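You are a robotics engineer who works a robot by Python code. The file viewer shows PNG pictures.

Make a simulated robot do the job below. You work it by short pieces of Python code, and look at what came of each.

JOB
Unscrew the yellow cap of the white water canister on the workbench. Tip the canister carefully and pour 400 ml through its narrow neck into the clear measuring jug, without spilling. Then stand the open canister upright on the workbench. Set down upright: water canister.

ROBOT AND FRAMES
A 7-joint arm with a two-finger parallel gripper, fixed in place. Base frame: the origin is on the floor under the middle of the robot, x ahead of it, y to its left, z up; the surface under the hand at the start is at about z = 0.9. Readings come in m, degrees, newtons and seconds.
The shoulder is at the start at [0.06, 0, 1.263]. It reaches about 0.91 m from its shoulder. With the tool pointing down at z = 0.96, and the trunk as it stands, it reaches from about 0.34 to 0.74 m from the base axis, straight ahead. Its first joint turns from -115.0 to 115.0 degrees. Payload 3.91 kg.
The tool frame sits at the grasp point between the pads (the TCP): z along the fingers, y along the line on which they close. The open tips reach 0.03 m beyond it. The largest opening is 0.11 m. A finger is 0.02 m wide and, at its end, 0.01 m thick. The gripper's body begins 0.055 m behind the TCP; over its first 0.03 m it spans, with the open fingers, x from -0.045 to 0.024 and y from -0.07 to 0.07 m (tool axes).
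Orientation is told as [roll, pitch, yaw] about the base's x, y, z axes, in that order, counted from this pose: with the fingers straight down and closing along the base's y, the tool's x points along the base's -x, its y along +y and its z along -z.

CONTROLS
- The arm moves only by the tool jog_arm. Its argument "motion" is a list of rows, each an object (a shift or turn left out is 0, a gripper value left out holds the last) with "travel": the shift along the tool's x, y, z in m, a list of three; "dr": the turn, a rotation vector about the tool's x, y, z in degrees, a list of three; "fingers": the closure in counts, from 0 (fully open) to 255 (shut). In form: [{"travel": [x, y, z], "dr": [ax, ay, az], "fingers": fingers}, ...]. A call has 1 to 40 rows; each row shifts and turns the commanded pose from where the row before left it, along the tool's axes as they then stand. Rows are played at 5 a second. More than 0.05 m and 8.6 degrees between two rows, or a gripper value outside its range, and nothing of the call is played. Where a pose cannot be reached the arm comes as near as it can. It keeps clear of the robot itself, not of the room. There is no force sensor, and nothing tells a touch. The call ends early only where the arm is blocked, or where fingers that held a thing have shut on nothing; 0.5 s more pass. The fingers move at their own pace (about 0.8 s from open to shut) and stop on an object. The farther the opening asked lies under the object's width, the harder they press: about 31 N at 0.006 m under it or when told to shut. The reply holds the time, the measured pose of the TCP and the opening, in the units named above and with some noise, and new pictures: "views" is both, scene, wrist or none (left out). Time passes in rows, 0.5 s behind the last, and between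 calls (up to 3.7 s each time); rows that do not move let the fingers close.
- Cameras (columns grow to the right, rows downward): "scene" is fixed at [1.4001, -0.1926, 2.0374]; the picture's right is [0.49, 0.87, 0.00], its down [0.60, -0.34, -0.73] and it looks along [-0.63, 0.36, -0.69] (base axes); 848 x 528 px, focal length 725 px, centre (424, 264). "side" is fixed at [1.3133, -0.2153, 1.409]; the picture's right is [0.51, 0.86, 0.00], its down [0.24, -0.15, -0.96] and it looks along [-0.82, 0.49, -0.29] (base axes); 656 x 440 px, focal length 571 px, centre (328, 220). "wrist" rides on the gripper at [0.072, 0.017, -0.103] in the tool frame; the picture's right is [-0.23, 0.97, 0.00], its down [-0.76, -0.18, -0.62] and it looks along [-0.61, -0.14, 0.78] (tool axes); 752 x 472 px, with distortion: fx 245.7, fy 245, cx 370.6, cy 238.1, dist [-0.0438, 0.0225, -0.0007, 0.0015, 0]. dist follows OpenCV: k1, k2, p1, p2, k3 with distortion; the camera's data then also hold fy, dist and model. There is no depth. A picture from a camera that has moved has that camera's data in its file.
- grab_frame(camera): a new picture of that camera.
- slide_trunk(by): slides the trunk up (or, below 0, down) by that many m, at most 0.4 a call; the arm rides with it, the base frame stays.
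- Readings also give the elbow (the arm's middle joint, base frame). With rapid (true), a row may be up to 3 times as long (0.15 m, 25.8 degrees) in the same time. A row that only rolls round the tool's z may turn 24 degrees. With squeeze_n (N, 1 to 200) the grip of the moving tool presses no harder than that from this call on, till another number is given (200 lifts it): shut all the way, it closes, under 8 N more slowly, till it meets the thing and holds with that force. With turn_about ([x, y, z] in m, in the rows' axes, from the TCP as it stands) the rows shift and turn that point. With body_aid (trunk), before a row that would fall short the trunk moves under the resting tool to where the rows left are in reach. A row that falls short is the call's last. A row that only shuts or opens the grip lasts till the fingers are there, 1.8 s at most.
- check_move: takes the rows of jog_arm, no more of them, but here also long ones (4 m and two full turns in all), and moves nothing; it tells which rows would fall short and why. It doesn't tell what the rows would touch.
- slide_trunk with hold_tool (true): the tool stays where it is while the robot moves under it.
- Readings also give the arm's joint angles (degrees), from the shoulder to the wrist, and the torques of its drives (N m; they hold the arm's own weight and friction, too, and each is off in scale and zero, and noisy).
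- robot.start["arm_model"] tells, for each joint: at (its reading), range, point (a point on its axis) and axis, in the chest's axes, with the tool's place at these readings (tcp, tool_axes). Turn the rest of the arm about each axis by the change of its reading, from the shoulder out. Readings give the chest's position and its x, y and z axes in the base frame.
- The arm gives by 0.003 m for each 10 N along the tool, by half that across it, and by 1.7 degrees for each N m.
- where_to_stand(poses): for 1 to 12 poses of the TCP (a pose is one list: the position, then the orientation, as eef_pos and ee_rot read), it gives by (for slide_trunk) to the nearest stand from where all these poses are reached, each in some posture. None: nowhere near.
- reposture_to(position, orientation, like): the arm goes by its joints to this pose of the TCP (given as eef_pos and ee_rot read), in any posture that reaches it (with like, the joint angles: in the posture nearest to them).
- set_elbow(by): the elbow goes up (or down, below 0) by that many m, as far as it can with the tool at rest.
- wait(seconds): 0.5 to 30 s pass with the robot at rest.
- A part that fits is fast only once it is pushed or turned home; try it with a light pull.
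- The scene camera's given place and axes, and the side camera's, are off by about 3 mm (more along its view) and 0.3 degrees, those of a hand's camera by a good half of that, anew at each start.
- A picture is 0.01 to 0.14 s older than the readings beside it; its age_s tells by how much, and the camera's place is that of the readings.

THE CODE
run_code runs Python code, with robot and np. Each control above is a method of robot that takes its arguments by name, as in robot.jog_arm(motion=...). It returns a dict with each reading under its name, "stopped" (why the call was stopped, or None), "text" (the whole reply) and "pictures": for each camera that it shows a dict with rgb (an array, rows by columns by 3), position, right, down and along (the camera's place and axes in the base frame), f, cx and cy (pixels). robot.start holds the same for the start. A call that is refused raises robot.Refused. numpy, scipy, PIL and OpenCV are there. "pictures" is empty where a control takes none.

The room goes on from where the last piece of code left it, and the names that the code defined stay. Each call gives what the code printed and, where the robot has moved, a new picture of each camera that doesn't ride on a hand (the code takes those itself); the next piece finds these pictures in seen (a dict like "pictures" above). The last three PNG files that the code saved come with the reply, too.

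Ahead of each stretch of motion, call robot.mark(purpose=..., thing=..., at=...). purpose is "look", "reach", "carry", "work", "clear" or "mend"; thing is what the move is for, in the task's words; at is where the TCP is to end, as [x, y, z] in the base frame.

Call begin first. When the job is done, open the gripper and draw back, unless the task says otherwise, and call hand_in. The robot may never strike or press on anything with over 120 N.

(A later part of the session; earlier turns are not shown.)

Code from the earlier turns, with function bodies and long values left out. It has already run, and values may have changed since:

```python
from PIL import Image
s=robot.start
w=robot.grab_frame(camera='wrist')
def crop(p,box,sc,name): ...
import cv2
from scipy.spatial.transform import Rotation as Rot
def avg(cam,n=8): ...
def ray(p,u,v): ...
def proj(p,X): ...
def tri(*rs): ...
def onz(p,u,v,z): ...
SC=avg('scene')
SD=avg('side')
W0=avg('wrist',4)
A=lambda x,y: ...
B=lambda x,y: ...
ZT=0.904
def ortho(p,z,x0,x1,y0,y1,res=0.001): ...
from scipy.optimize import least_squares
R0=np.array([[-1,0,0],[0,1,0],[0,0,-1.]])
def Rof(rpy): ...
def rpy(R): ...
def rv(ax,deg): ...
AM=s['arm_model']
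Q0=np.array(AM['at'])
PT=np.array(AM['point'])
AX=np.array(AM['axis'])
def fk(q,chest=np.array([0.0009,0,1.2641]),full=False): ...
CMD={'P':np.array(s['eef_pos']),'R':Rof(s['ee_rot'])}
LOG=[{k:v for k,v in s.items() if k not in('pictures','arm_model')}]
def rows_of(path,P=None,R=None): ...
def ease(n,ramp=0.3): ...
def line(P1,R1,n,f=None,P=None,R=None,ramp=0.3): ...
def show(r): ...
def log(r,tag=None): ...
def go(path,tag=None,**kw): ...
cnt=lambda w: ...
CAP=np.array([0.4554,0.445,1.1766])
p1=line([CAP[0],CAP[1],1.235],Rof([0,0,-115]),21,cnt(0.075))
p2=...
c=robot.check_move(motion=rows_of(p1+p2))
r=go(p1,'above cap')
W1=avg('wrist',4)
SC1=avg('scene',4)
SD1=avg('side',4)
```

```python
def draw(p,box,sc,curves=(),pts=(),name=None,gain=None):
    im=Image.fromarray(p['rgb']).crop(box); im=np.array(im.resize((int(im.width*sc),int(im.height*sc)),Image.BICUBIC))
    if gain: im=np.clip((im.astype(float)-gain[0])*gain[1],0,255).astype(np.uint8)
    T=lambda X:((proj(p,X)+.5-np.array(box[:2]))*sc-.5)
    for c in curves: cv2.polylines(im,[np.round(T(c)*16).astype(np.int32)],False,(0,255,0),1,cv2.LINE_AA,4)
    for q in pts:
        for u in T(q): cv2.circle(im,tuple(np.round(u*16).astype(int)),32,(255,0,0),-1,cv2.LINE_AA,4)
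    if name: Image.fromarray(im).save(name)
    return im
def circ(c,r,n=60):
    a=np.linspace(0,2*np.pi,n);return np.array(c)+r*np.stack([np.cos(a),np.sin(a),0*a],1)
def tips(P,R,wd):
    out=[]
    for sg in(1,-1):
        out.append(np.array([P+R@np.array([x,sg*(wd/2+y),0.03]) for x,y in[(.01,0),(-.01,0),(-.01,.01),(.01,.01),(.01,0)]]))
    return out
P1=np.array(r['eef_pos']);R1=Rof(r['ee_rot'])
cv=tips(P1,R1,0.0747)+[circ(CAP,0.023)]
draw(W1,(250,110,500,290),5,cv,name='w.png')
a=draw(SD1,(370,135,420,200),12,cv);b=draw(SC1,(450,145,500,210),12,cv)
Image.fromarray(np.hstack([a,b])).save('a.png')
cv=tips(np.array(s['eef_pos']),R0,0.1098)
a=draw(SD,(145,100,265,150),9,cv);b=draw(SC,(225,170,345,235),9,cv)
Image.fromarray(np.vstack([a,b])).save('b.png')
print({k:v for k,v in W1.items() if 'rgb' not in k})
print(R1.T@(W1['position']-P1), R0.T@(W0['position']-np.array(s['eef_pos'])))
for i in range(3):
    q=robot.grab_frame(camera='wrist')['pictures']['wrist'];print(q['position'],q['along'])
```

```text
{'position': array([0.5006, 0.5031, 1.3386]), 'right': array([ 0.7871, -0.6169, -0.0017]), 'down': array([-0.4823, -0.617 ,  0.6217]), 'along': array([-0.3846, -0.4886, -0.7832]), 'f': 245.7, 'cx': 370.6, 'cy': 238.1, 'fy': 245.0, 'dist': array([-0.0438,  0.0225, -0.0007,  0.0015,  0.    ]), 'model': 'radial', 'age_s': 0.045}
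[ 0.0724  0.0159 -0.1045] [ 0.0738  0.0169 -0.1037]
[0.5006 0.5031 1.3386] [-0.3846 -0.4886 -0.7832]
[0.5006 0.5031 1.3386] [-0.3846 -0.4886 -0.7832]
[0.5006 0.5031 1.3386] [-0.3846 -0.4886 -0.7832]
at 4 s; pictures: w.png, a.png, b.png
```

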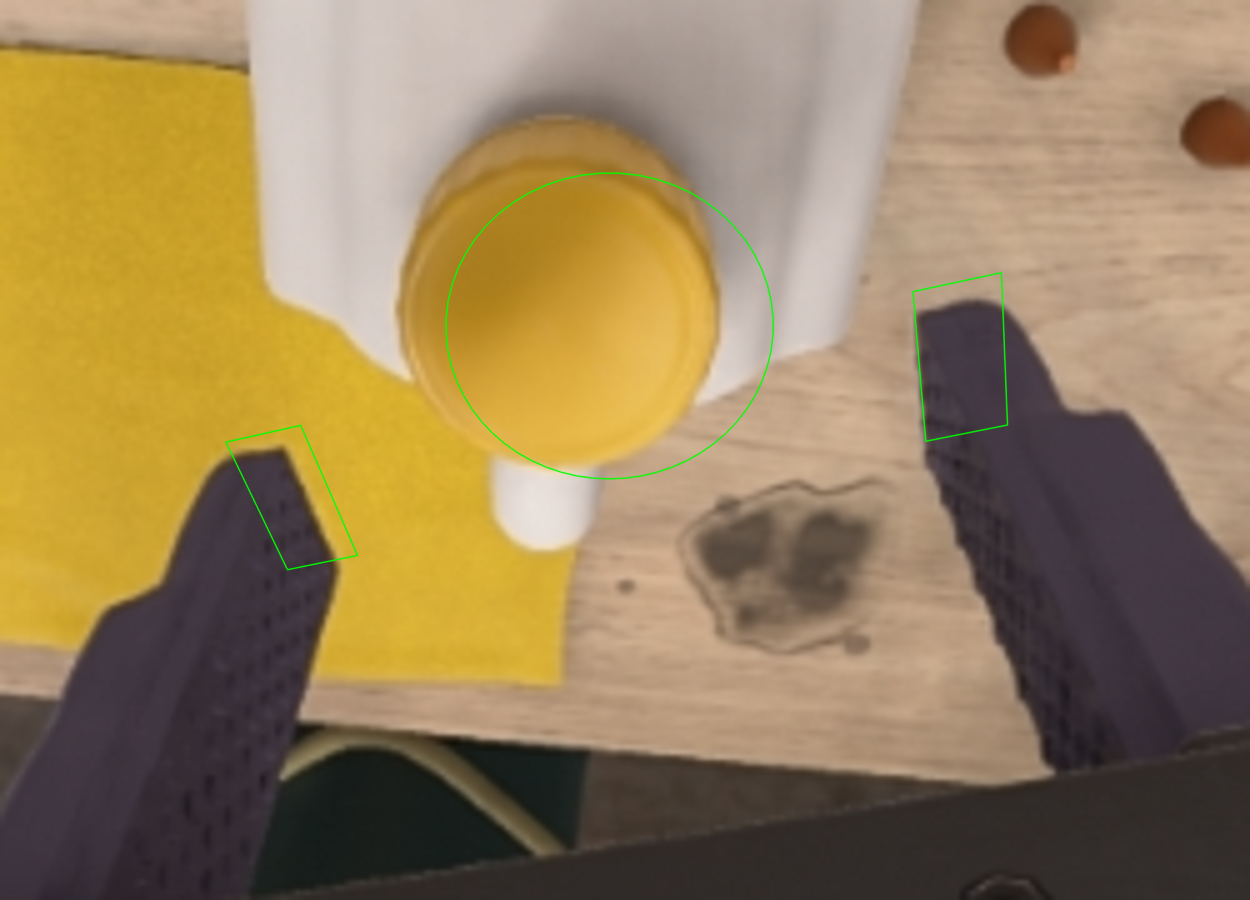

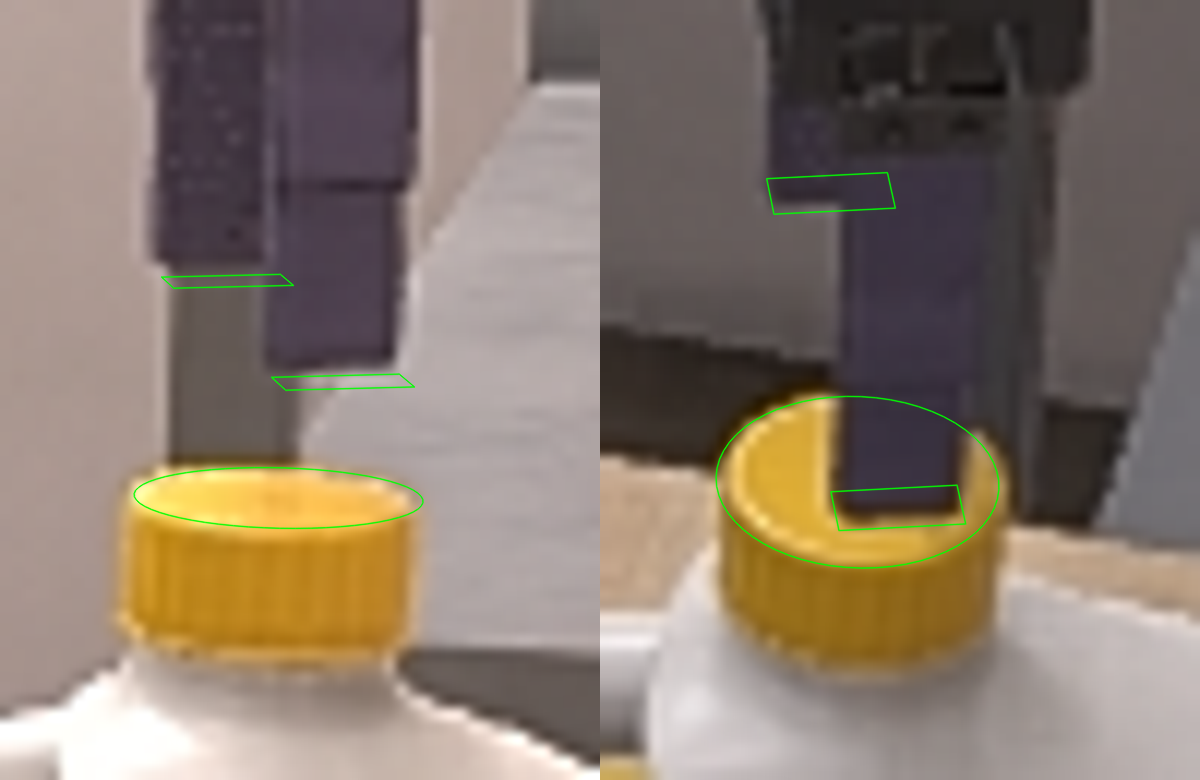

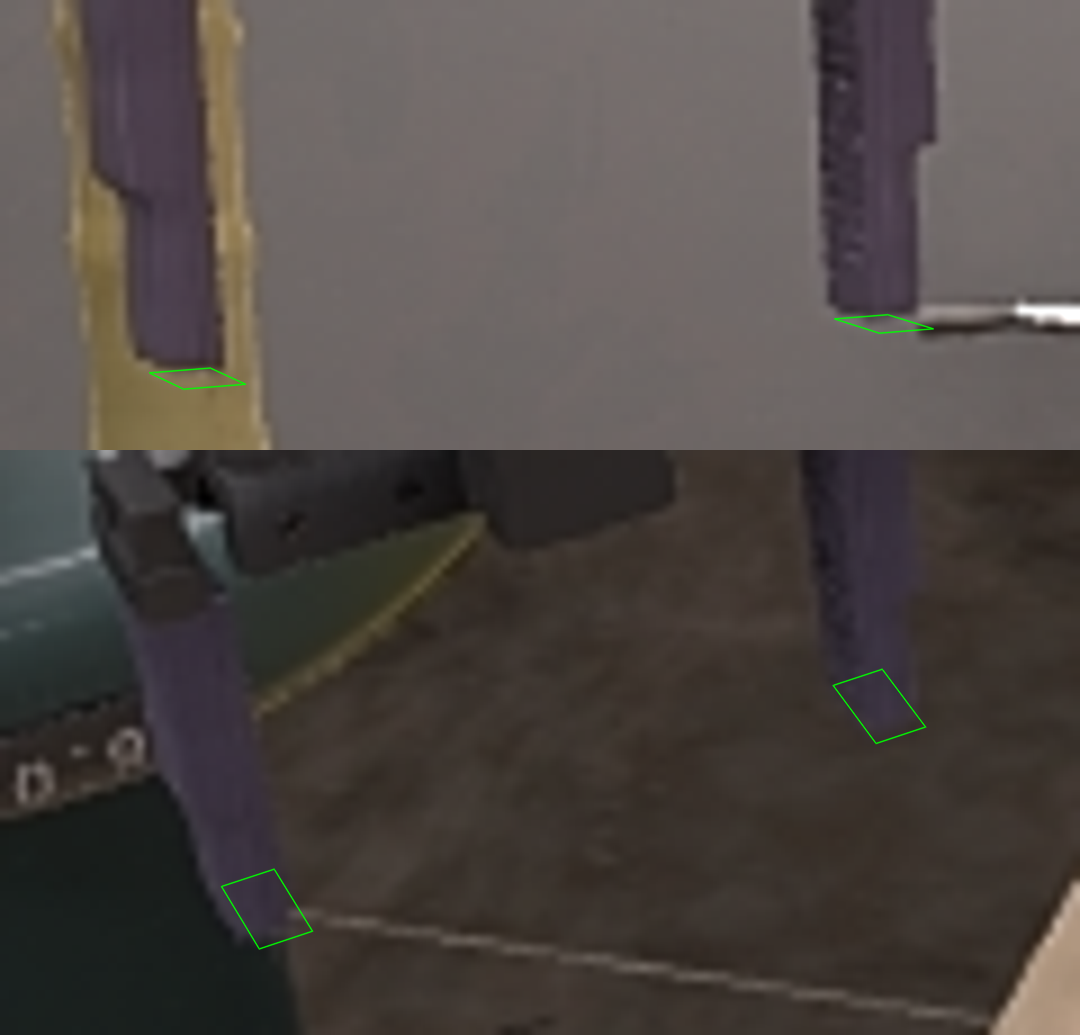

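```python
def corr(p,d):
    q=dict(p);M=np.stack([p['right'],p['down'],p['along']],1);U,_,Vt=np.linalg.svd(M);M=U@Vt
    M2=M@Rot.from_rotvec(d[3:]).as_matrix()
    q['position']=p['position']+M@d[:3];q['right'],q['down'],q['along']=M2.T;return q
def blob(p,X,rad=0.016):
    res=0.0005;n=int(rad*1.6/res)
    xs=np.arange(-n,n+1)*res;gx,gy=np.meshgrid(xs,xs)
    G=np.stack([X[0]+gx.ravel(),X[1]+gy.ravel(),np.full(gx.size,ZT)],1)
    uv=proj(p,G).reshape(*gx.shape,2).astype(np.float32)
    g=cv2.remap(p['rgb'].astype(np.float32)[...,0],uv[...,0],uv[...,1],cv2.INTER_CUBIC)
    d=np.median(g)-cv2.GaussianBlur(g,(0,0),3);d[gx**2+gy**2>rad**2]=0
    i=np.unravel_index(d.argmax(),d.shape);nl,lab=cv2.connectedComponents((d>0.5*d.max()).astype(np.uint8));m=lab==lab[i]
    c=np.array([X[0]+gx[m].mean(),X[1]+gy[m].mean(),ZT]);return proj(p,c)[0],c,d.max()
knots={'a':((0.117,0.531),'SC SD W1'),'b':((0.578,0.395),'SC SD W0 W1'),'c':((0.622,0.219),'SC SD W0 W1'),'d':((0.382,0.155),'SC W0'),'e':((0.255,0.72),'SC W1'),'f':((0.620,0.651),'SC SD'),'g':((0.677,0.607),'SC SD W0'),'h':((0.319,0.245),'SC W1'),'i':((0.670,0.491),'SC SD W0'),'j':((0.695,0.521),'SC SD W0')}
PICS={'SC':SC,'SD':SD,'W0':W0,'W1':W1}
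OBS=[]
for k,(X,cs) in knots.items():
    for c in cs.split():
        uv,Xc,dm=blob(PICS[c],X);print(k,c,uv.round(1),Xc[:2],round(float(dm)));OBS.append((c,k,uv))
```

```text
a SC [424.2 189.8] [0.1162 0.5313] 62
a SD [336.  250.2] [0.1112 0.5313] 82
a W1 [205.  185.2] [0.1128 0.5368] 53
b SC [476.2 328. ] [0.5781 0.3952] 52
b SD [405.5 335.8] [0.5753 0.3944] 69
b W0 [549.9 109.8] [0.5725 0.3969] 56
b W1 [451.4  78.6] [0.572  0.3989] 57
c SC [412.1 375.7] [0.6214 0.2194] 53
c SD [337.2 373.6] [0.6193 0.219 ] 70
c W0 [456.2 151.8] [0.6154 0.2215] 51
c W1 [517.9 152.8] [0.6148 0.2236] 48
d SC [332.9 308.3] [0.3804 0.1586] 40
d W0 [413.3  11.4] [0.3772 0.1608] 41
e SC [517.4 193.4] [0.2453 0.73  ] 151
e W1 [126.  27.] [0.2511 0.723 ] 55
f SC [586.2 297.4] [0.6205 0.6505] 45
f SD [519.  313.1] [0.6173 0.6485] 59
g SC [586.7 321.5] [0.6765 0.607 ] 50
g SD [526.5 329.6] [0.6734 0.6052] 70
g W0 [653.6 135.3] [0.6705 0.607 ] 49
h SC [357.  276.8] [0.3186 0.2451] 46
h W1 [374.7 226.9] [0.3135 0.2511] 49
i SC [539.6 340. ] [0.6693 0.4909] 47
i SD [479.2 343.6] [0.6664 0.4897] 55
i W0 [589.3 145.9] [0.6634 0.4913] 37
j SC [559.1 342.4] [0.6942 0.5216] 47
j SD [502.  345.2] [0.6914 0.5203] 56
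j W0 [601.6 154.1] [0.6881 0.5221] 41
at 4 s; pictures: none, as the robot has not moved
```

```python
OBS=[o for o in OBS if o[1] not in('e','d')]
ux=lambda box,sc,x,y:np.array([box[0]+(x+.5)/sc-.5,box[1]+(y+.5)/sc-.5])
FREE={'cap':[('SC',ux((410,170),8,497,119)),('SD',ux((330,165),7,439,83)),('W1',ux((250,110),5,560,316))],
 'ftip':[('SC',ux((520,180),9,607,76)),('SD',ux((445,205),9,484,148))],
 'bar':[('SC',ux((410,170),8,390,951)),('SD',ux((330,165),7,365,943)),('W0',ux((0,0),2,1164,111))]}
P0=np.array(s['eef_pos'])
KNOWN=[('W1',P1+R1@[.01,.03735,.03],ux((250,110),5,915,314),2.),('W1',P1+R1@[-.01,.03735,.03],ux((250,110),5,925,452),2.),
 ('W1',P1+R1@[.01,-.03735,.03],ux((250,110),5,286,447),2.),('W1',P1+R1@[-.01,-.03735,.03],ux((250,110),5,340,570),2.),
 ('SD',P1+R1@[0,.043,.03],ux((370,135),12,330,366),.7),('SC',P1+R1@[0,.043,.03],ux((450,145),12,297,512),.7),
 ('SD',P0+R0@[0,.059,.03],ux((145,100),9,873,308),.7),('SD',P0+R0@[0,-.059,.03],ux((145,100),9,180,362),.7)]
def ba(PICS,OBS,FREE,KNOWN):
    ws=[k for k in PICS if k[0]=='W'];kn=sorted(set(o[1] for o in OBS));fr=list(FREE)
    x0=np.concatenate([np.zeros(18+6*len(ws)),[ZT]]+[onz(PICS[[o for o in OBS if o[1]==k][0][0]],*[o for o in OBS if o[1]==k][0][2],ZT)[:2] for k in kn]+[tri(*[ray(PICS[c],*uv) for c,uv in FREE[k]])[0] for k in fr])
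    i0=18+6*len(ws)
    def un(x):
        C={'SC':corr(PICS['SC'],x[:6]),'SD':corr(PICS['SD'],x[6:12])}
        for i,k in enumerate(ws):C[k]=corr(PICS[k],x[12:18]+x[18+6*i:24+6*i])
        K={k:np.r_[x[i0+1+2*i:i0+3+2*i],x[i0]] for i,k in enumerate(kn)};j=i0+1+2*len(kn)
        F={k:x[j+3*i:j+3*i+3] for i,k in enumerate(fr)};return C,K,F
    sg=np.r_[[.003,.003,.005],[.005]*3,[.003,.003,.005],[.005]*3,[.0017,.0017,.003],[.0035]*3,np.tile([.0005]*3+[.001]*3,len(ws))]
    def res(x):
        C,K,F=un(x);o=[x[:i0]/sg]
        for c,k,uv in OBS:o.append((proj(C[c],K[k])[0]-uv)/0.25)
        for k in fr:
            for c,uv in FREE[k]:o.append((proj(C[c],F[k])[0]-uv)/0.4)
        for c,X,uv,sd in KNOWN:o.append((proj(C[c],X)[0]-uv)/sd)
        return np.concatenate(o)
    so=least_squares(res,x0,x_scale=0.003,loss='soft_l1')
    print('rms',np.sqrt(np.mean(so.fun**2)),'max',abs(so.fun).max(),'ZT',so.x[i0]);print(so.x[:18].reshape(3,6))
    return so.x,un(so.x)
xx,(C,K,F)=ba(PICS,OBS,FREE,KNOWN);print(F)
DC={'scene':xx[:6],'side':xx[6:12],'wrist':xx[12:18]}
def pic(cam,n=4): return corr(avg(cam,n),DC[cam])
CAP=F['cap']
cv=tips(P1,R1,0.0747)+[circ(CAP,0.0225),circ(CAP-[0,0,.024],0.0235)]
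draw(C['W1'],(250,10,500,290),4,cv,name='w.png')
a=draw(corr(SD1,DC['side']),(370,135,420,200),12,cv);b=draw(corr(SC1,DC['scene']),(450,145,500,210),12,cv)
Image.fromarray(np.hstack([a,b])).save('a.png')
```

```text
rms 0.40064332374892797 max 1.2204249979640736 ZT 0.8988962040224183
[[-0.0001  0.0011  0.0058  0.0013  0.0007  0.001 ]
 [-0.0011  0.0007  0.0018 -0.0019  0.0033  0.0003]
 [ 0.0002 -0.0013  0.0012  0.0001  0.0007 -0.0015]]
{'cap': array([0.4515, 0.4508, 1.1713]), 'ftip': array([0.4286, 0.7828, 1.0236]), 'bar': array([0.4892, 0.4053, 0.9385])}
at 4 s; pictures: w.png, a.png
```

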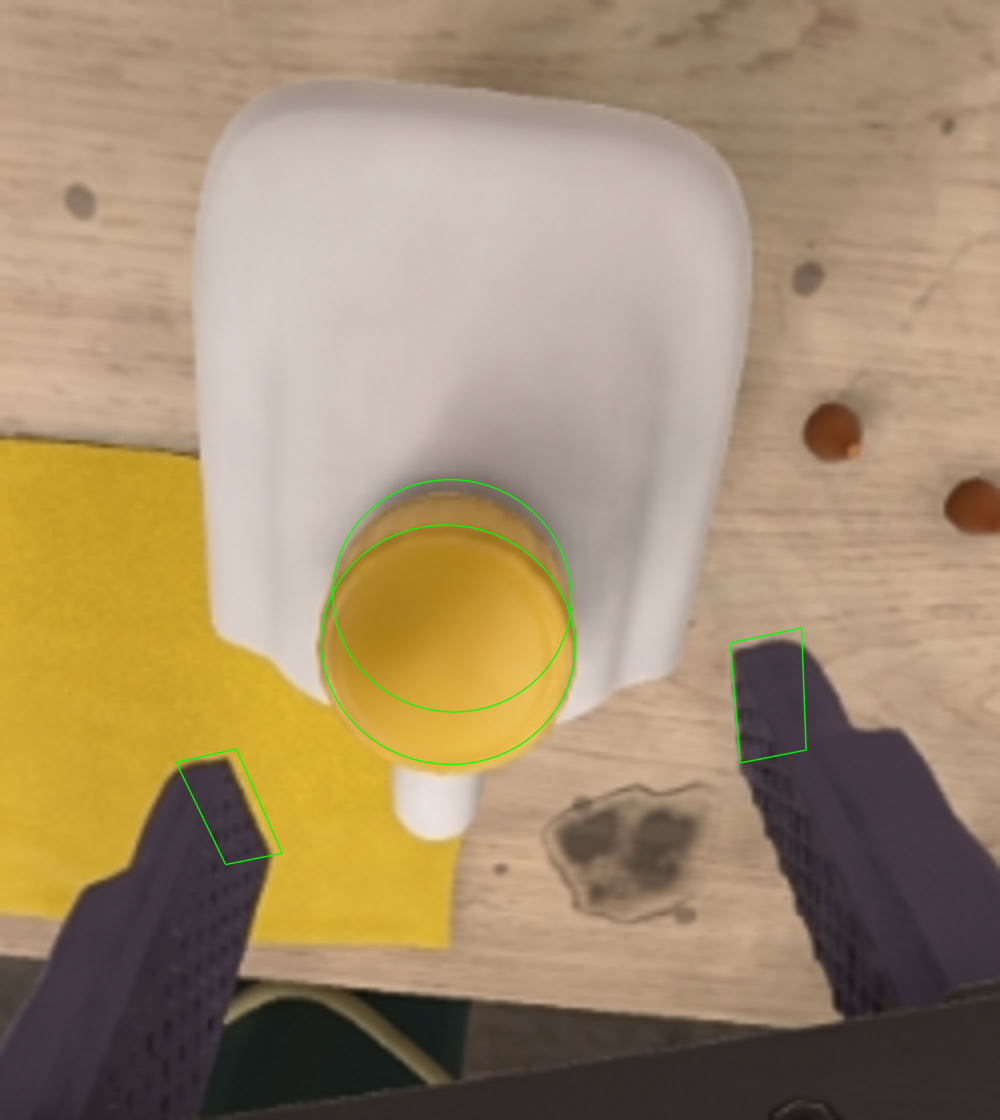

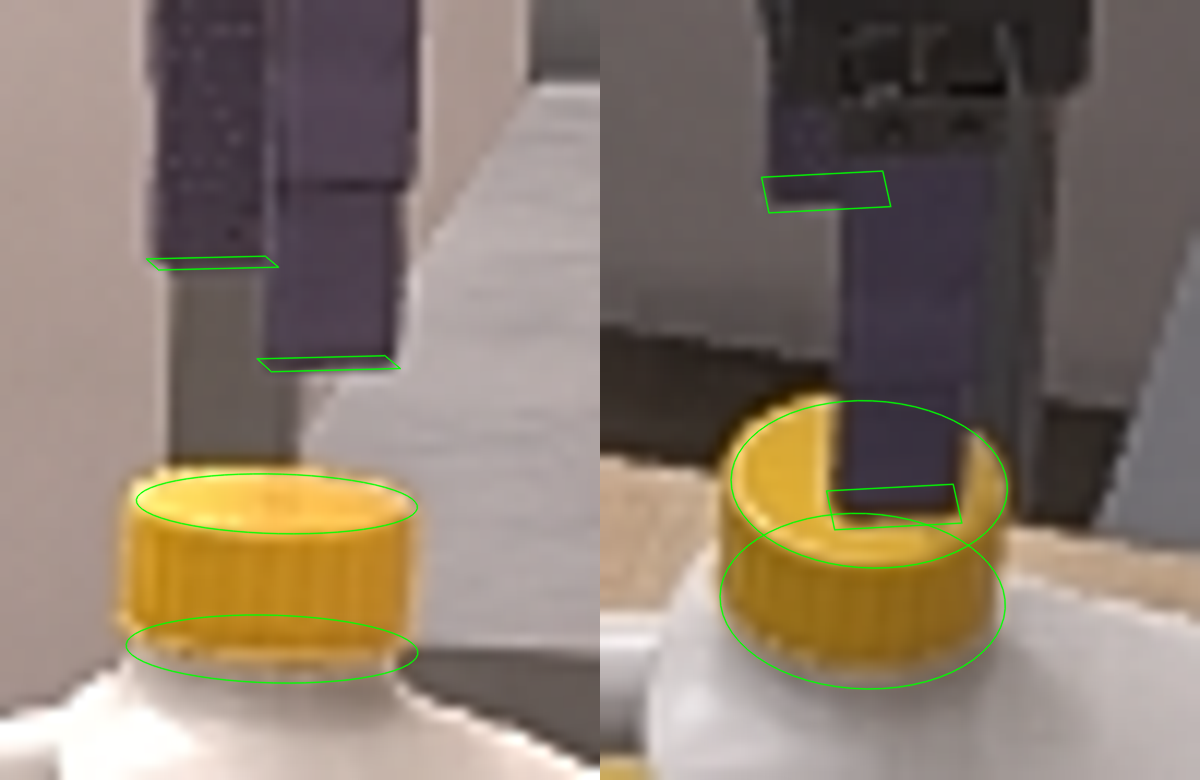

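```python
ZT=0.8995
CAP=np.array([0.4511,0.4503,1.172])
robot.mark(purpose='reach',thing='yellow cap',at=[0.4511,0.4503,1.1835])
Pg=np.array([CAP[0],CAP[1],1.1835]);Rg=Rof([0,0,-125])
r=go(line(Pg,Rg,6)+[(Pg,Rg,None),(Pg,Rg,255)],'grip cap')
W2=pic('wrist');SD2=pic('side');SC2=pic('scene')
draw(W2,(220,40,540,330),4,name='w.png')
draw(SD2,(330,130,450,325),5,name='b.png');
```

```text
t 7.6 stopped None pos [0.4498, 0.4497, 1.1834] rot [-0.1, -0.1, -125.1] w 0.0465
  err [-0.0013 -0.0006 -0.0001] [-0.02  0.14 -0.1 ] q [-57.3, 46.7, -15.4, 73.2, 12.7, 61.8, 165.7] tau [0.26, -17.31, -0.48, -9.7, 0.03, 0.13, 0.1] chest z 1.2641 elbow [0.2336, 0.253, 1.5041]
at 8 s; pictures: scene, side, w.png, b.png
```

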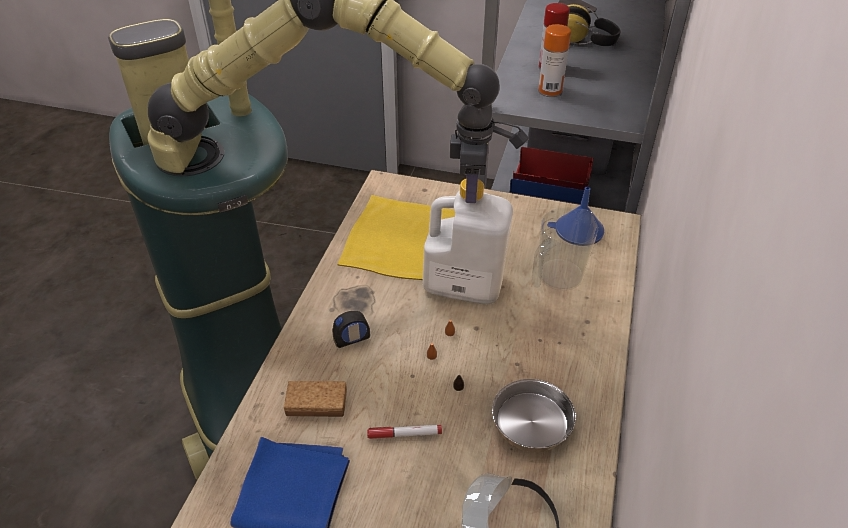

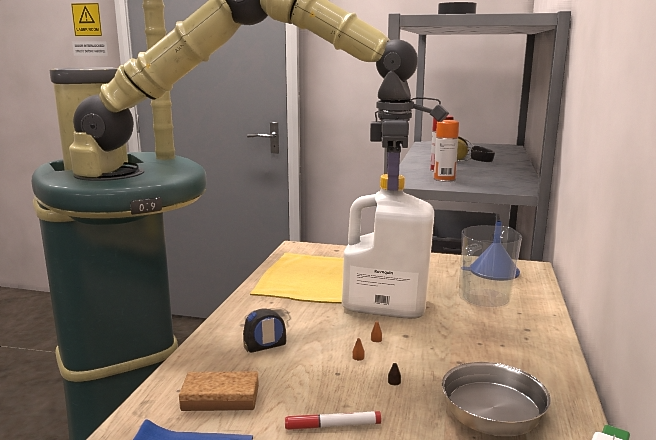

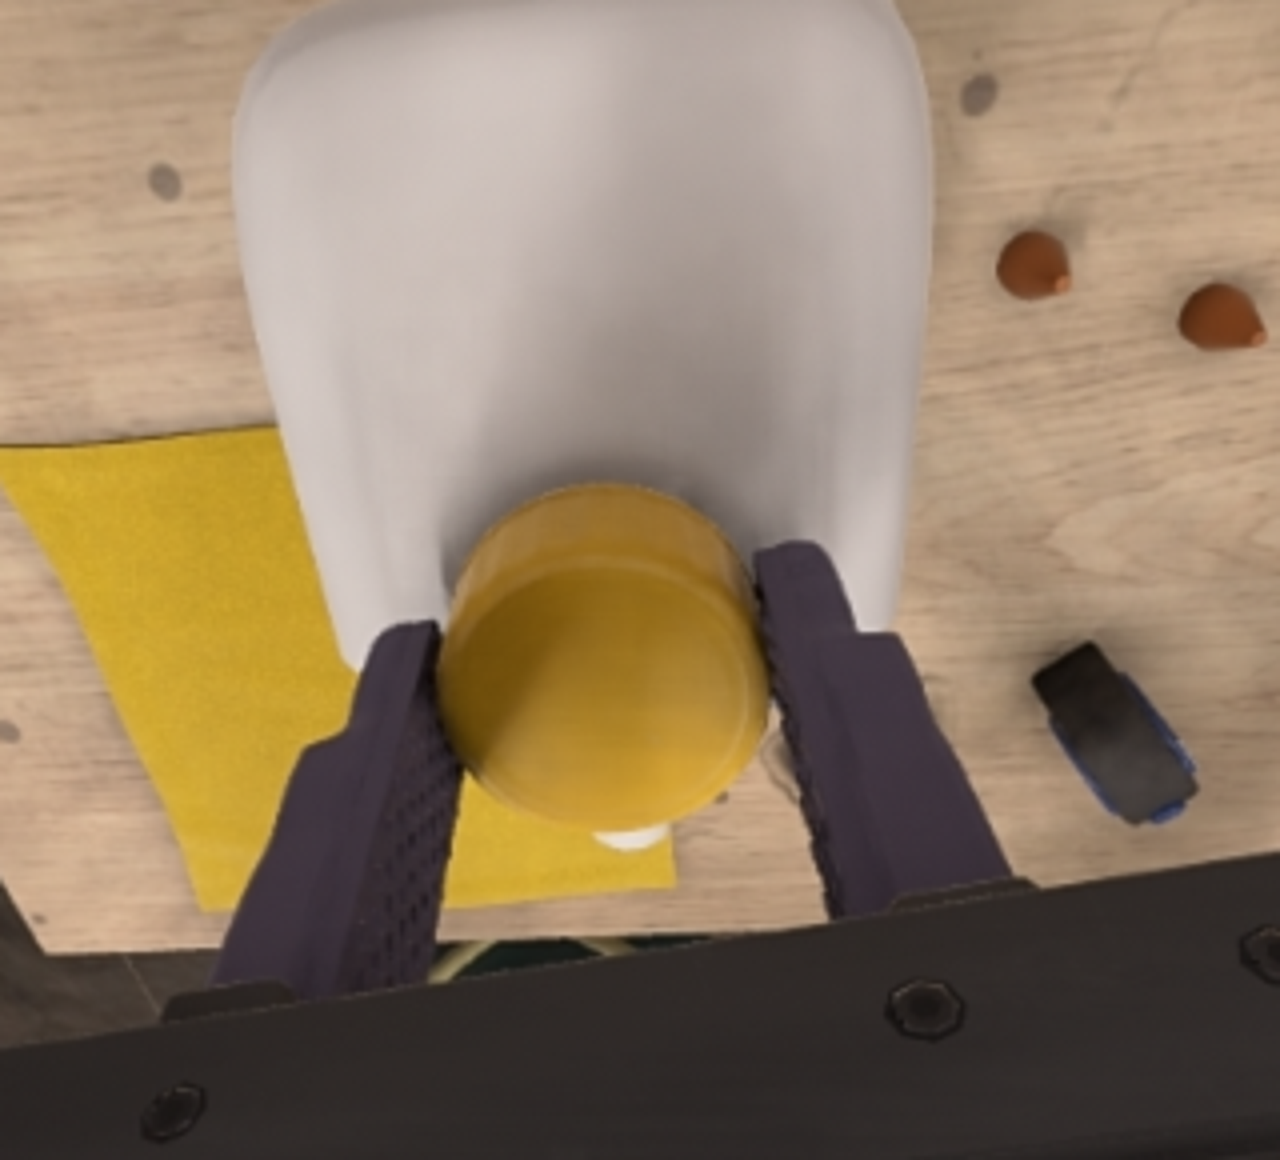

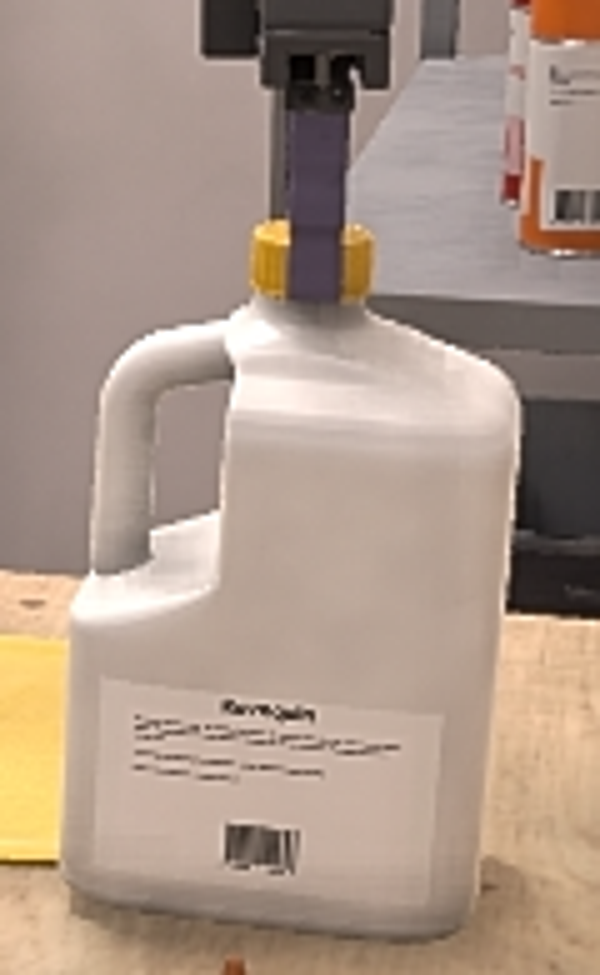

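```python
robot.mark(purpose='work',thing='yellow cap',at=[0.4511,0.4503,1.187])
path=[(Pg-[0,0,.002],Rg),(Pg-[0,0,.004],Rg)]+[(Pg-[0,0,.004],Rof([0,0,-125+a])) for a in(3,8,14,20)]
r=go(path,'break cap')
W3=pic('wrist');SD3=pic('side');SC3=pic('scene')
draw(W3,(220,40,540,330),3,name='w.png')
Image.fromarray(np.hstack([draw(SD2,(330,130,450,325),5),draw(SD3,(330,130,450,325),5)])).save('b.png')
```

```text
t 9.1 stopped None pos [0.4495, 0.4495, 1.1832] rot [0.0, 0.2, -105.2] w 0.0465
  err [-0.0016 -0.0008  0.0037] [ 0.19 -0.05 -0.2 ] q [-54.8, 46.3, -10.8, 73.3, 9.0, 61.1, 148.2] tau [0.79, -14.03, 0.09, -8.49, -0.2, -0.09, -0.2] chest z 1.2642 elbow [0.2441, 0.2447, 1.507]
at 9 s; pictures: scene, side, w.png, b.png
```

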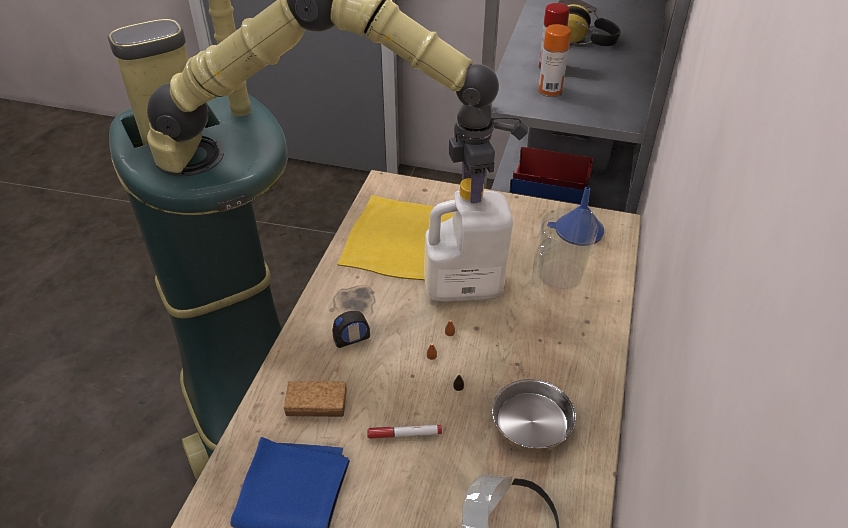

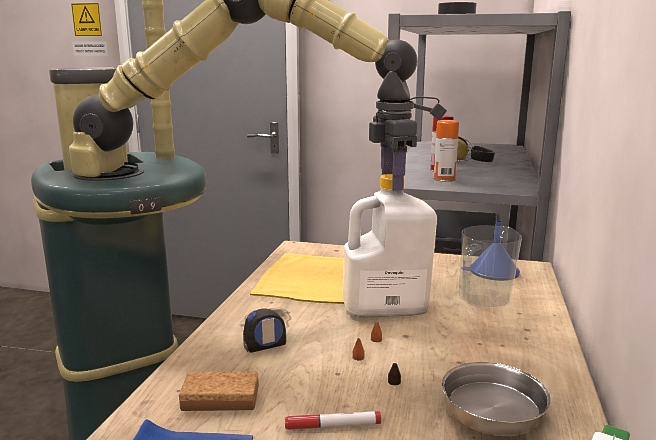

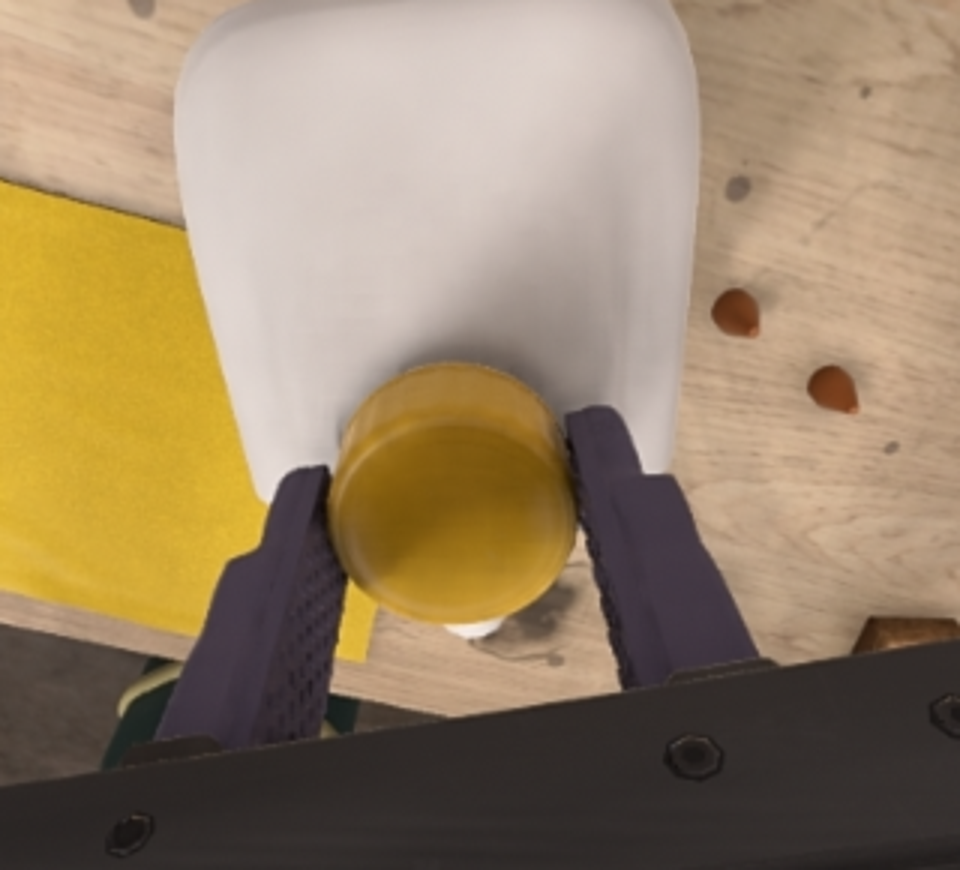

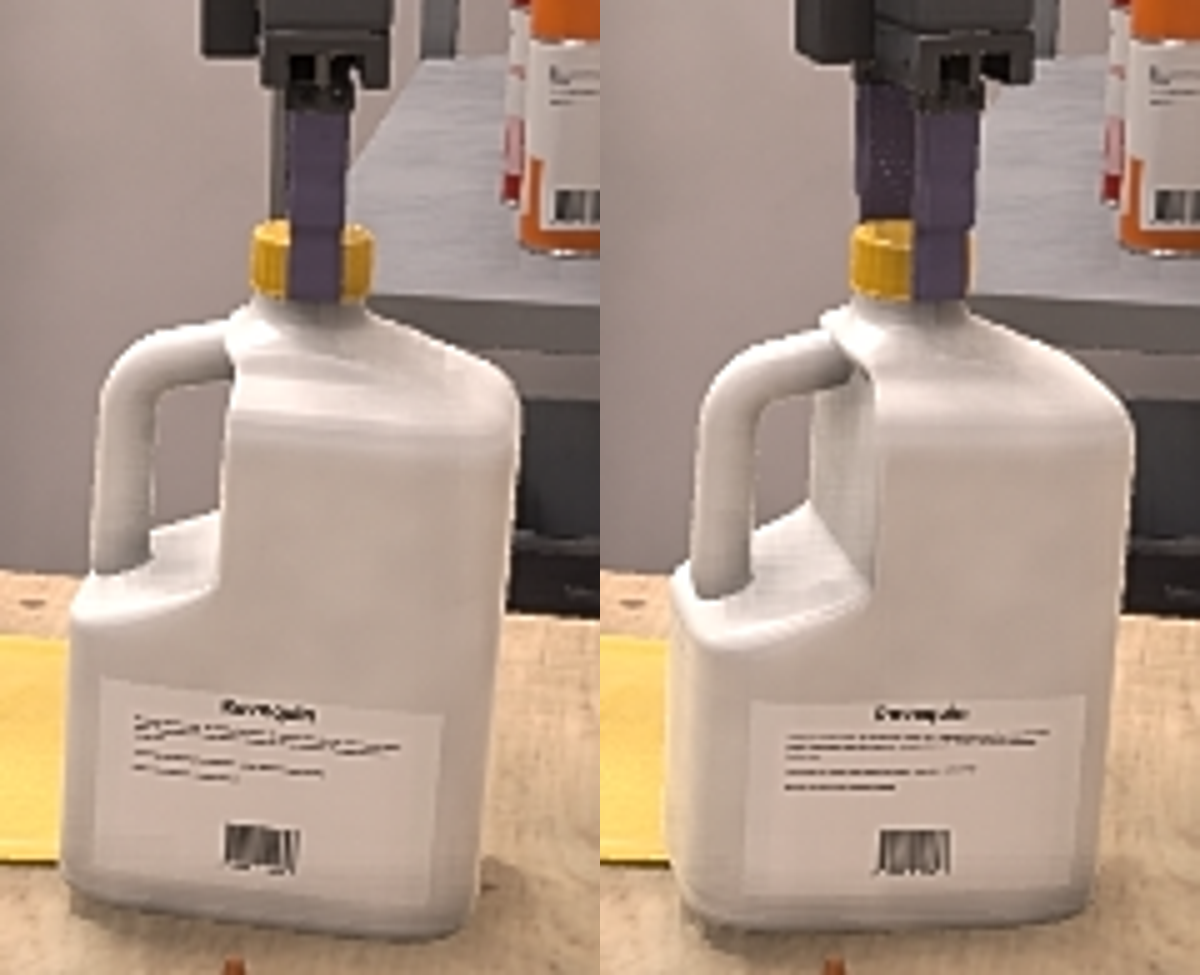

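```python
Rc=CMD['R']
r=go([(Pg-[0,0,d],Rc) for d in(.007,.010,.0125,.014)],'press cap')
SD4=pic('side')
Image.fromarray(np.hstack([draw(SD3,(365,140,425,210),9),draw(SD4,(365,140,425,210),9)])).save('b.png')
```

```text
t 10.0 stopped None pos [0.4496, 0.449, 1.1829] rot [0.2, 0.5, -105.1] w 0.0465
  err [-0.0015 -0.0013  0.0134] [ 0.43 -0.32 -0.1 ] q [-54.8, 46.2, -10.8, 73.6, 9.1, 60.6, 148.0] tau [0.42, -7.19, 0.84, -1.32, -0.1, -0.61, -0.17] chest z 1.2629 elbow [0.2421, 0.2437, 1.5072]
at 10 s; pictures: scene, side, b.png
```

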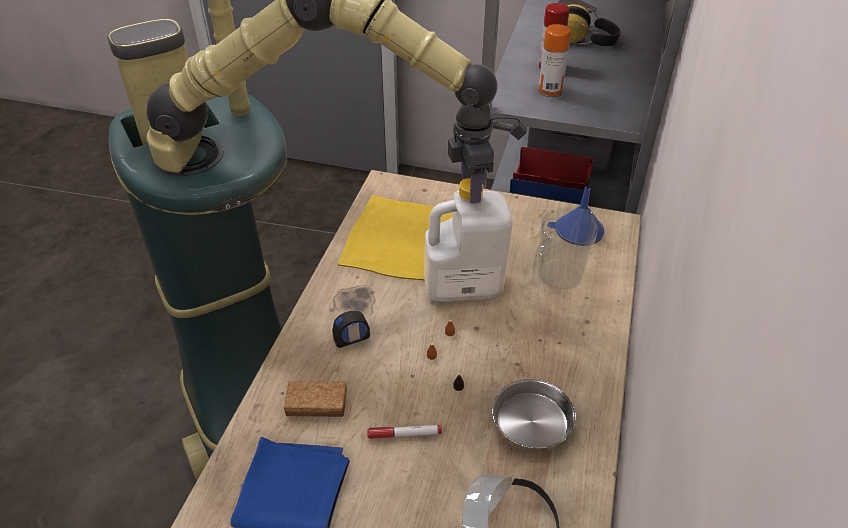

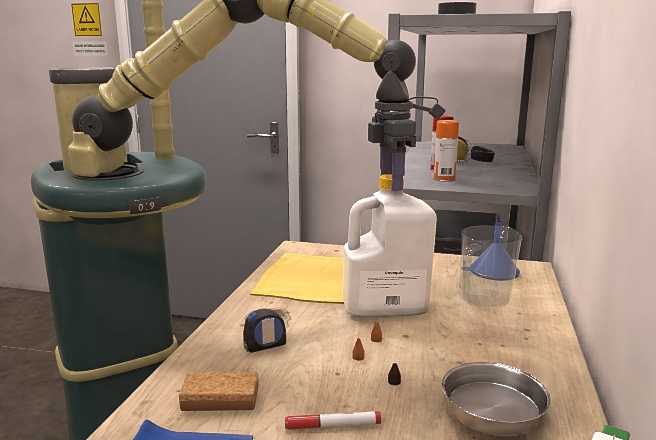

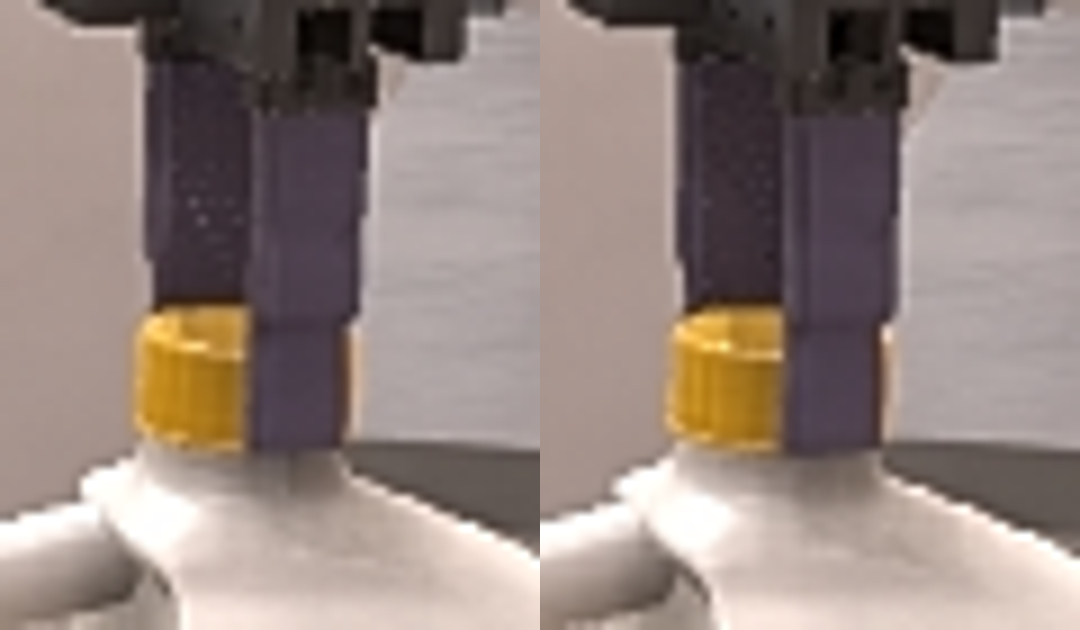

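```python
path=[(Pg-[0,0,.016],Rc),(Pg-[0,0,.018],Rc)]+[(Pg-[0,0,.018],Rof([0,0,-105+a])) for a in(7.5,15)]
r=go(path,'break cap 2')
W5=pic('wrist');SD5=pic('side');SC5=pic('scene')
draw(W5,(220,40,540,330),3,name='w.png')
Image.fromarray(np.hstack([draw(SD4,(330,130,450,325),5),draw(SD5,(330,130,450,325),5)])).save('b.png')
```

```text
t 11.5 stopped None pos [0.4495, 0.4496, 1.1834] rot [-0.5, 1.2, -91.0] w 0.0465
  err [-0.0016 -0.0007  0.0179] [ 1.2   0.49 -0.99] q [-52.5, 46.1, -6.9, 73.5, 7.0, 60.2, 135.2] tau [0.59, -4.04, 0.34, 1.17, -1.18, 0.06, -0.6] chest z 1.2627 elbow [0.2467, 0.2402, 1.5067]
at 11 s; pictures: scene, side, w.png, b.png
```

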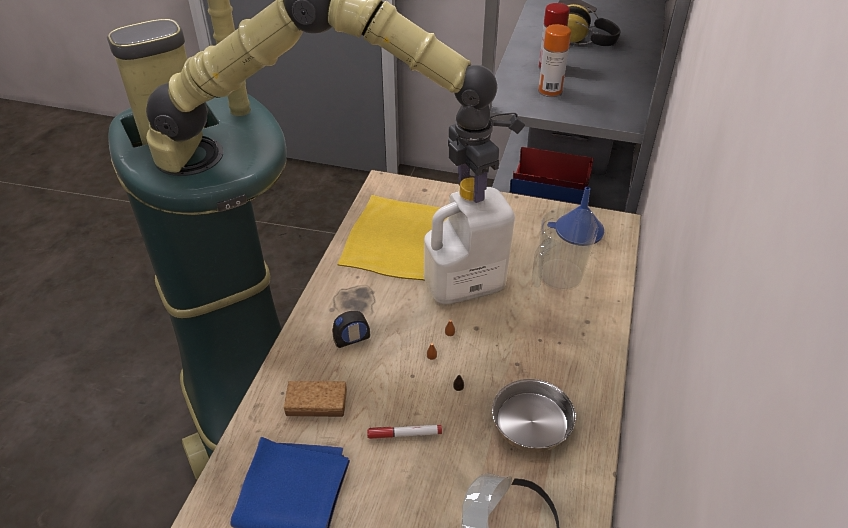

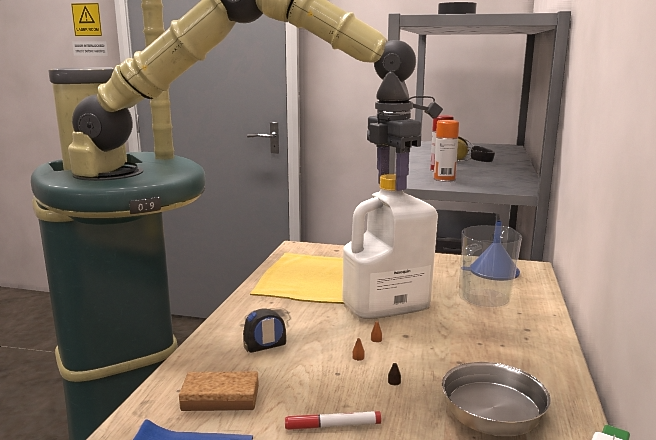

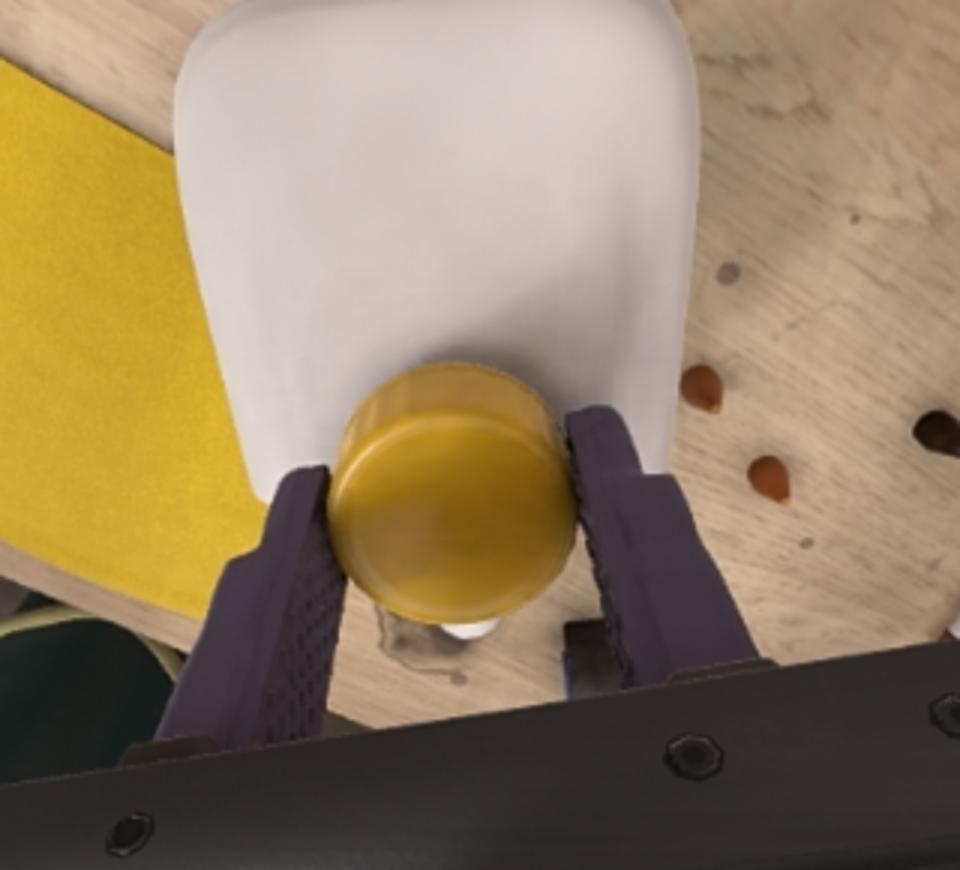

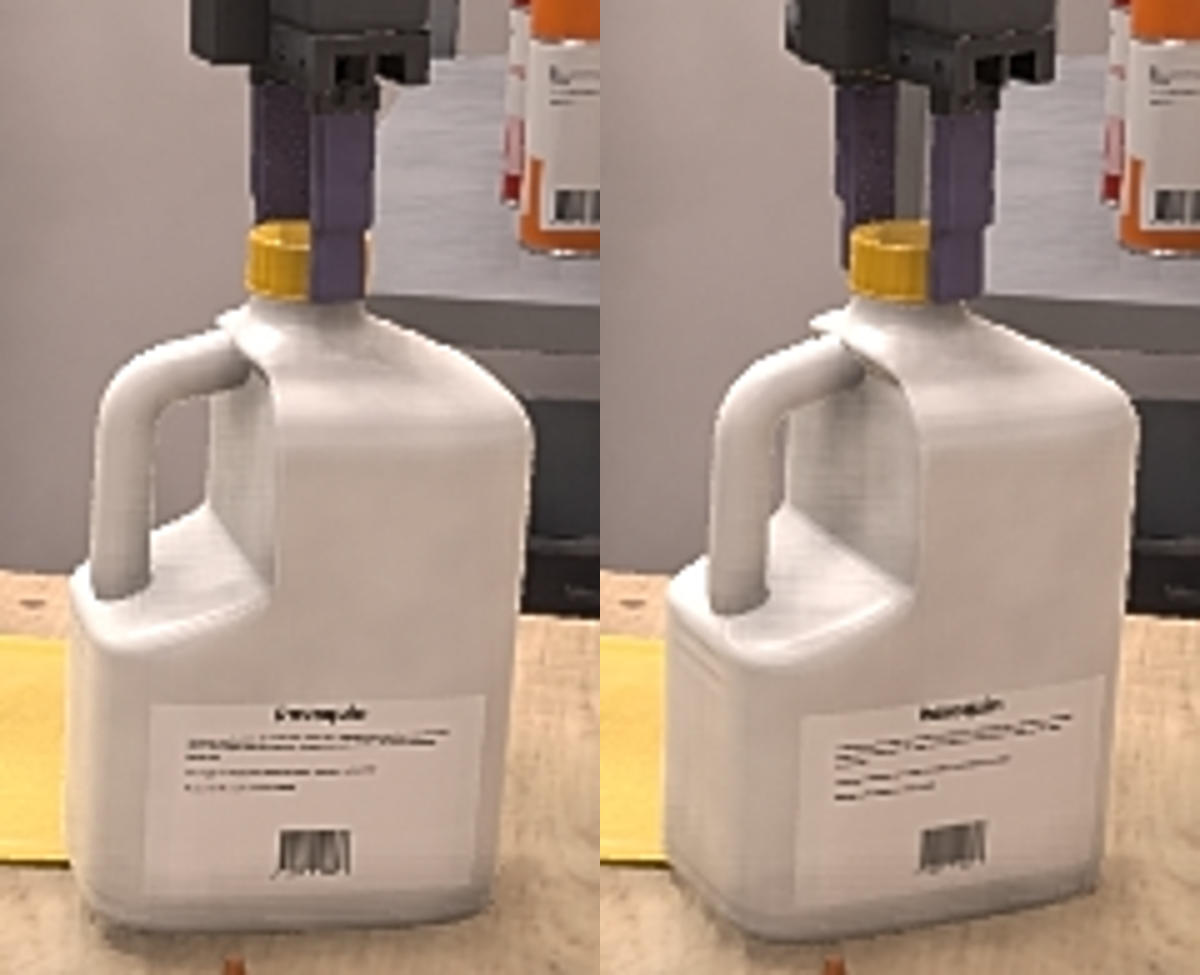

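```python
SCc=corr(SC,DC['scene']);SDc=corr(SD,DC['side']);W1c=corr(W1,DC['wrist'])
def ana(a,b):
    ga=a.mean(2);gb=b.mean(2);return np.stack([ga,gb,gb],2).astype(np.uint8)
Image.fromarray(ana(draw(W2,(250,30,500,290),4),draw(W5,(250,30,500,290),4))).save('w.png')
Image.fromarray(np.hstack([ortho(p,ZT,0.0,0.65,0.15,0.75,0.0013) for p in(W1c,W5,SC5)])).save('o.png')
Image.fromarray(np.vstack([draw(p,(240,245,440,325),6) for p in(SDc,SD5)])).save('b.png')
```

```text
at 11 s; pictures: w.png, o.png, b.png
```

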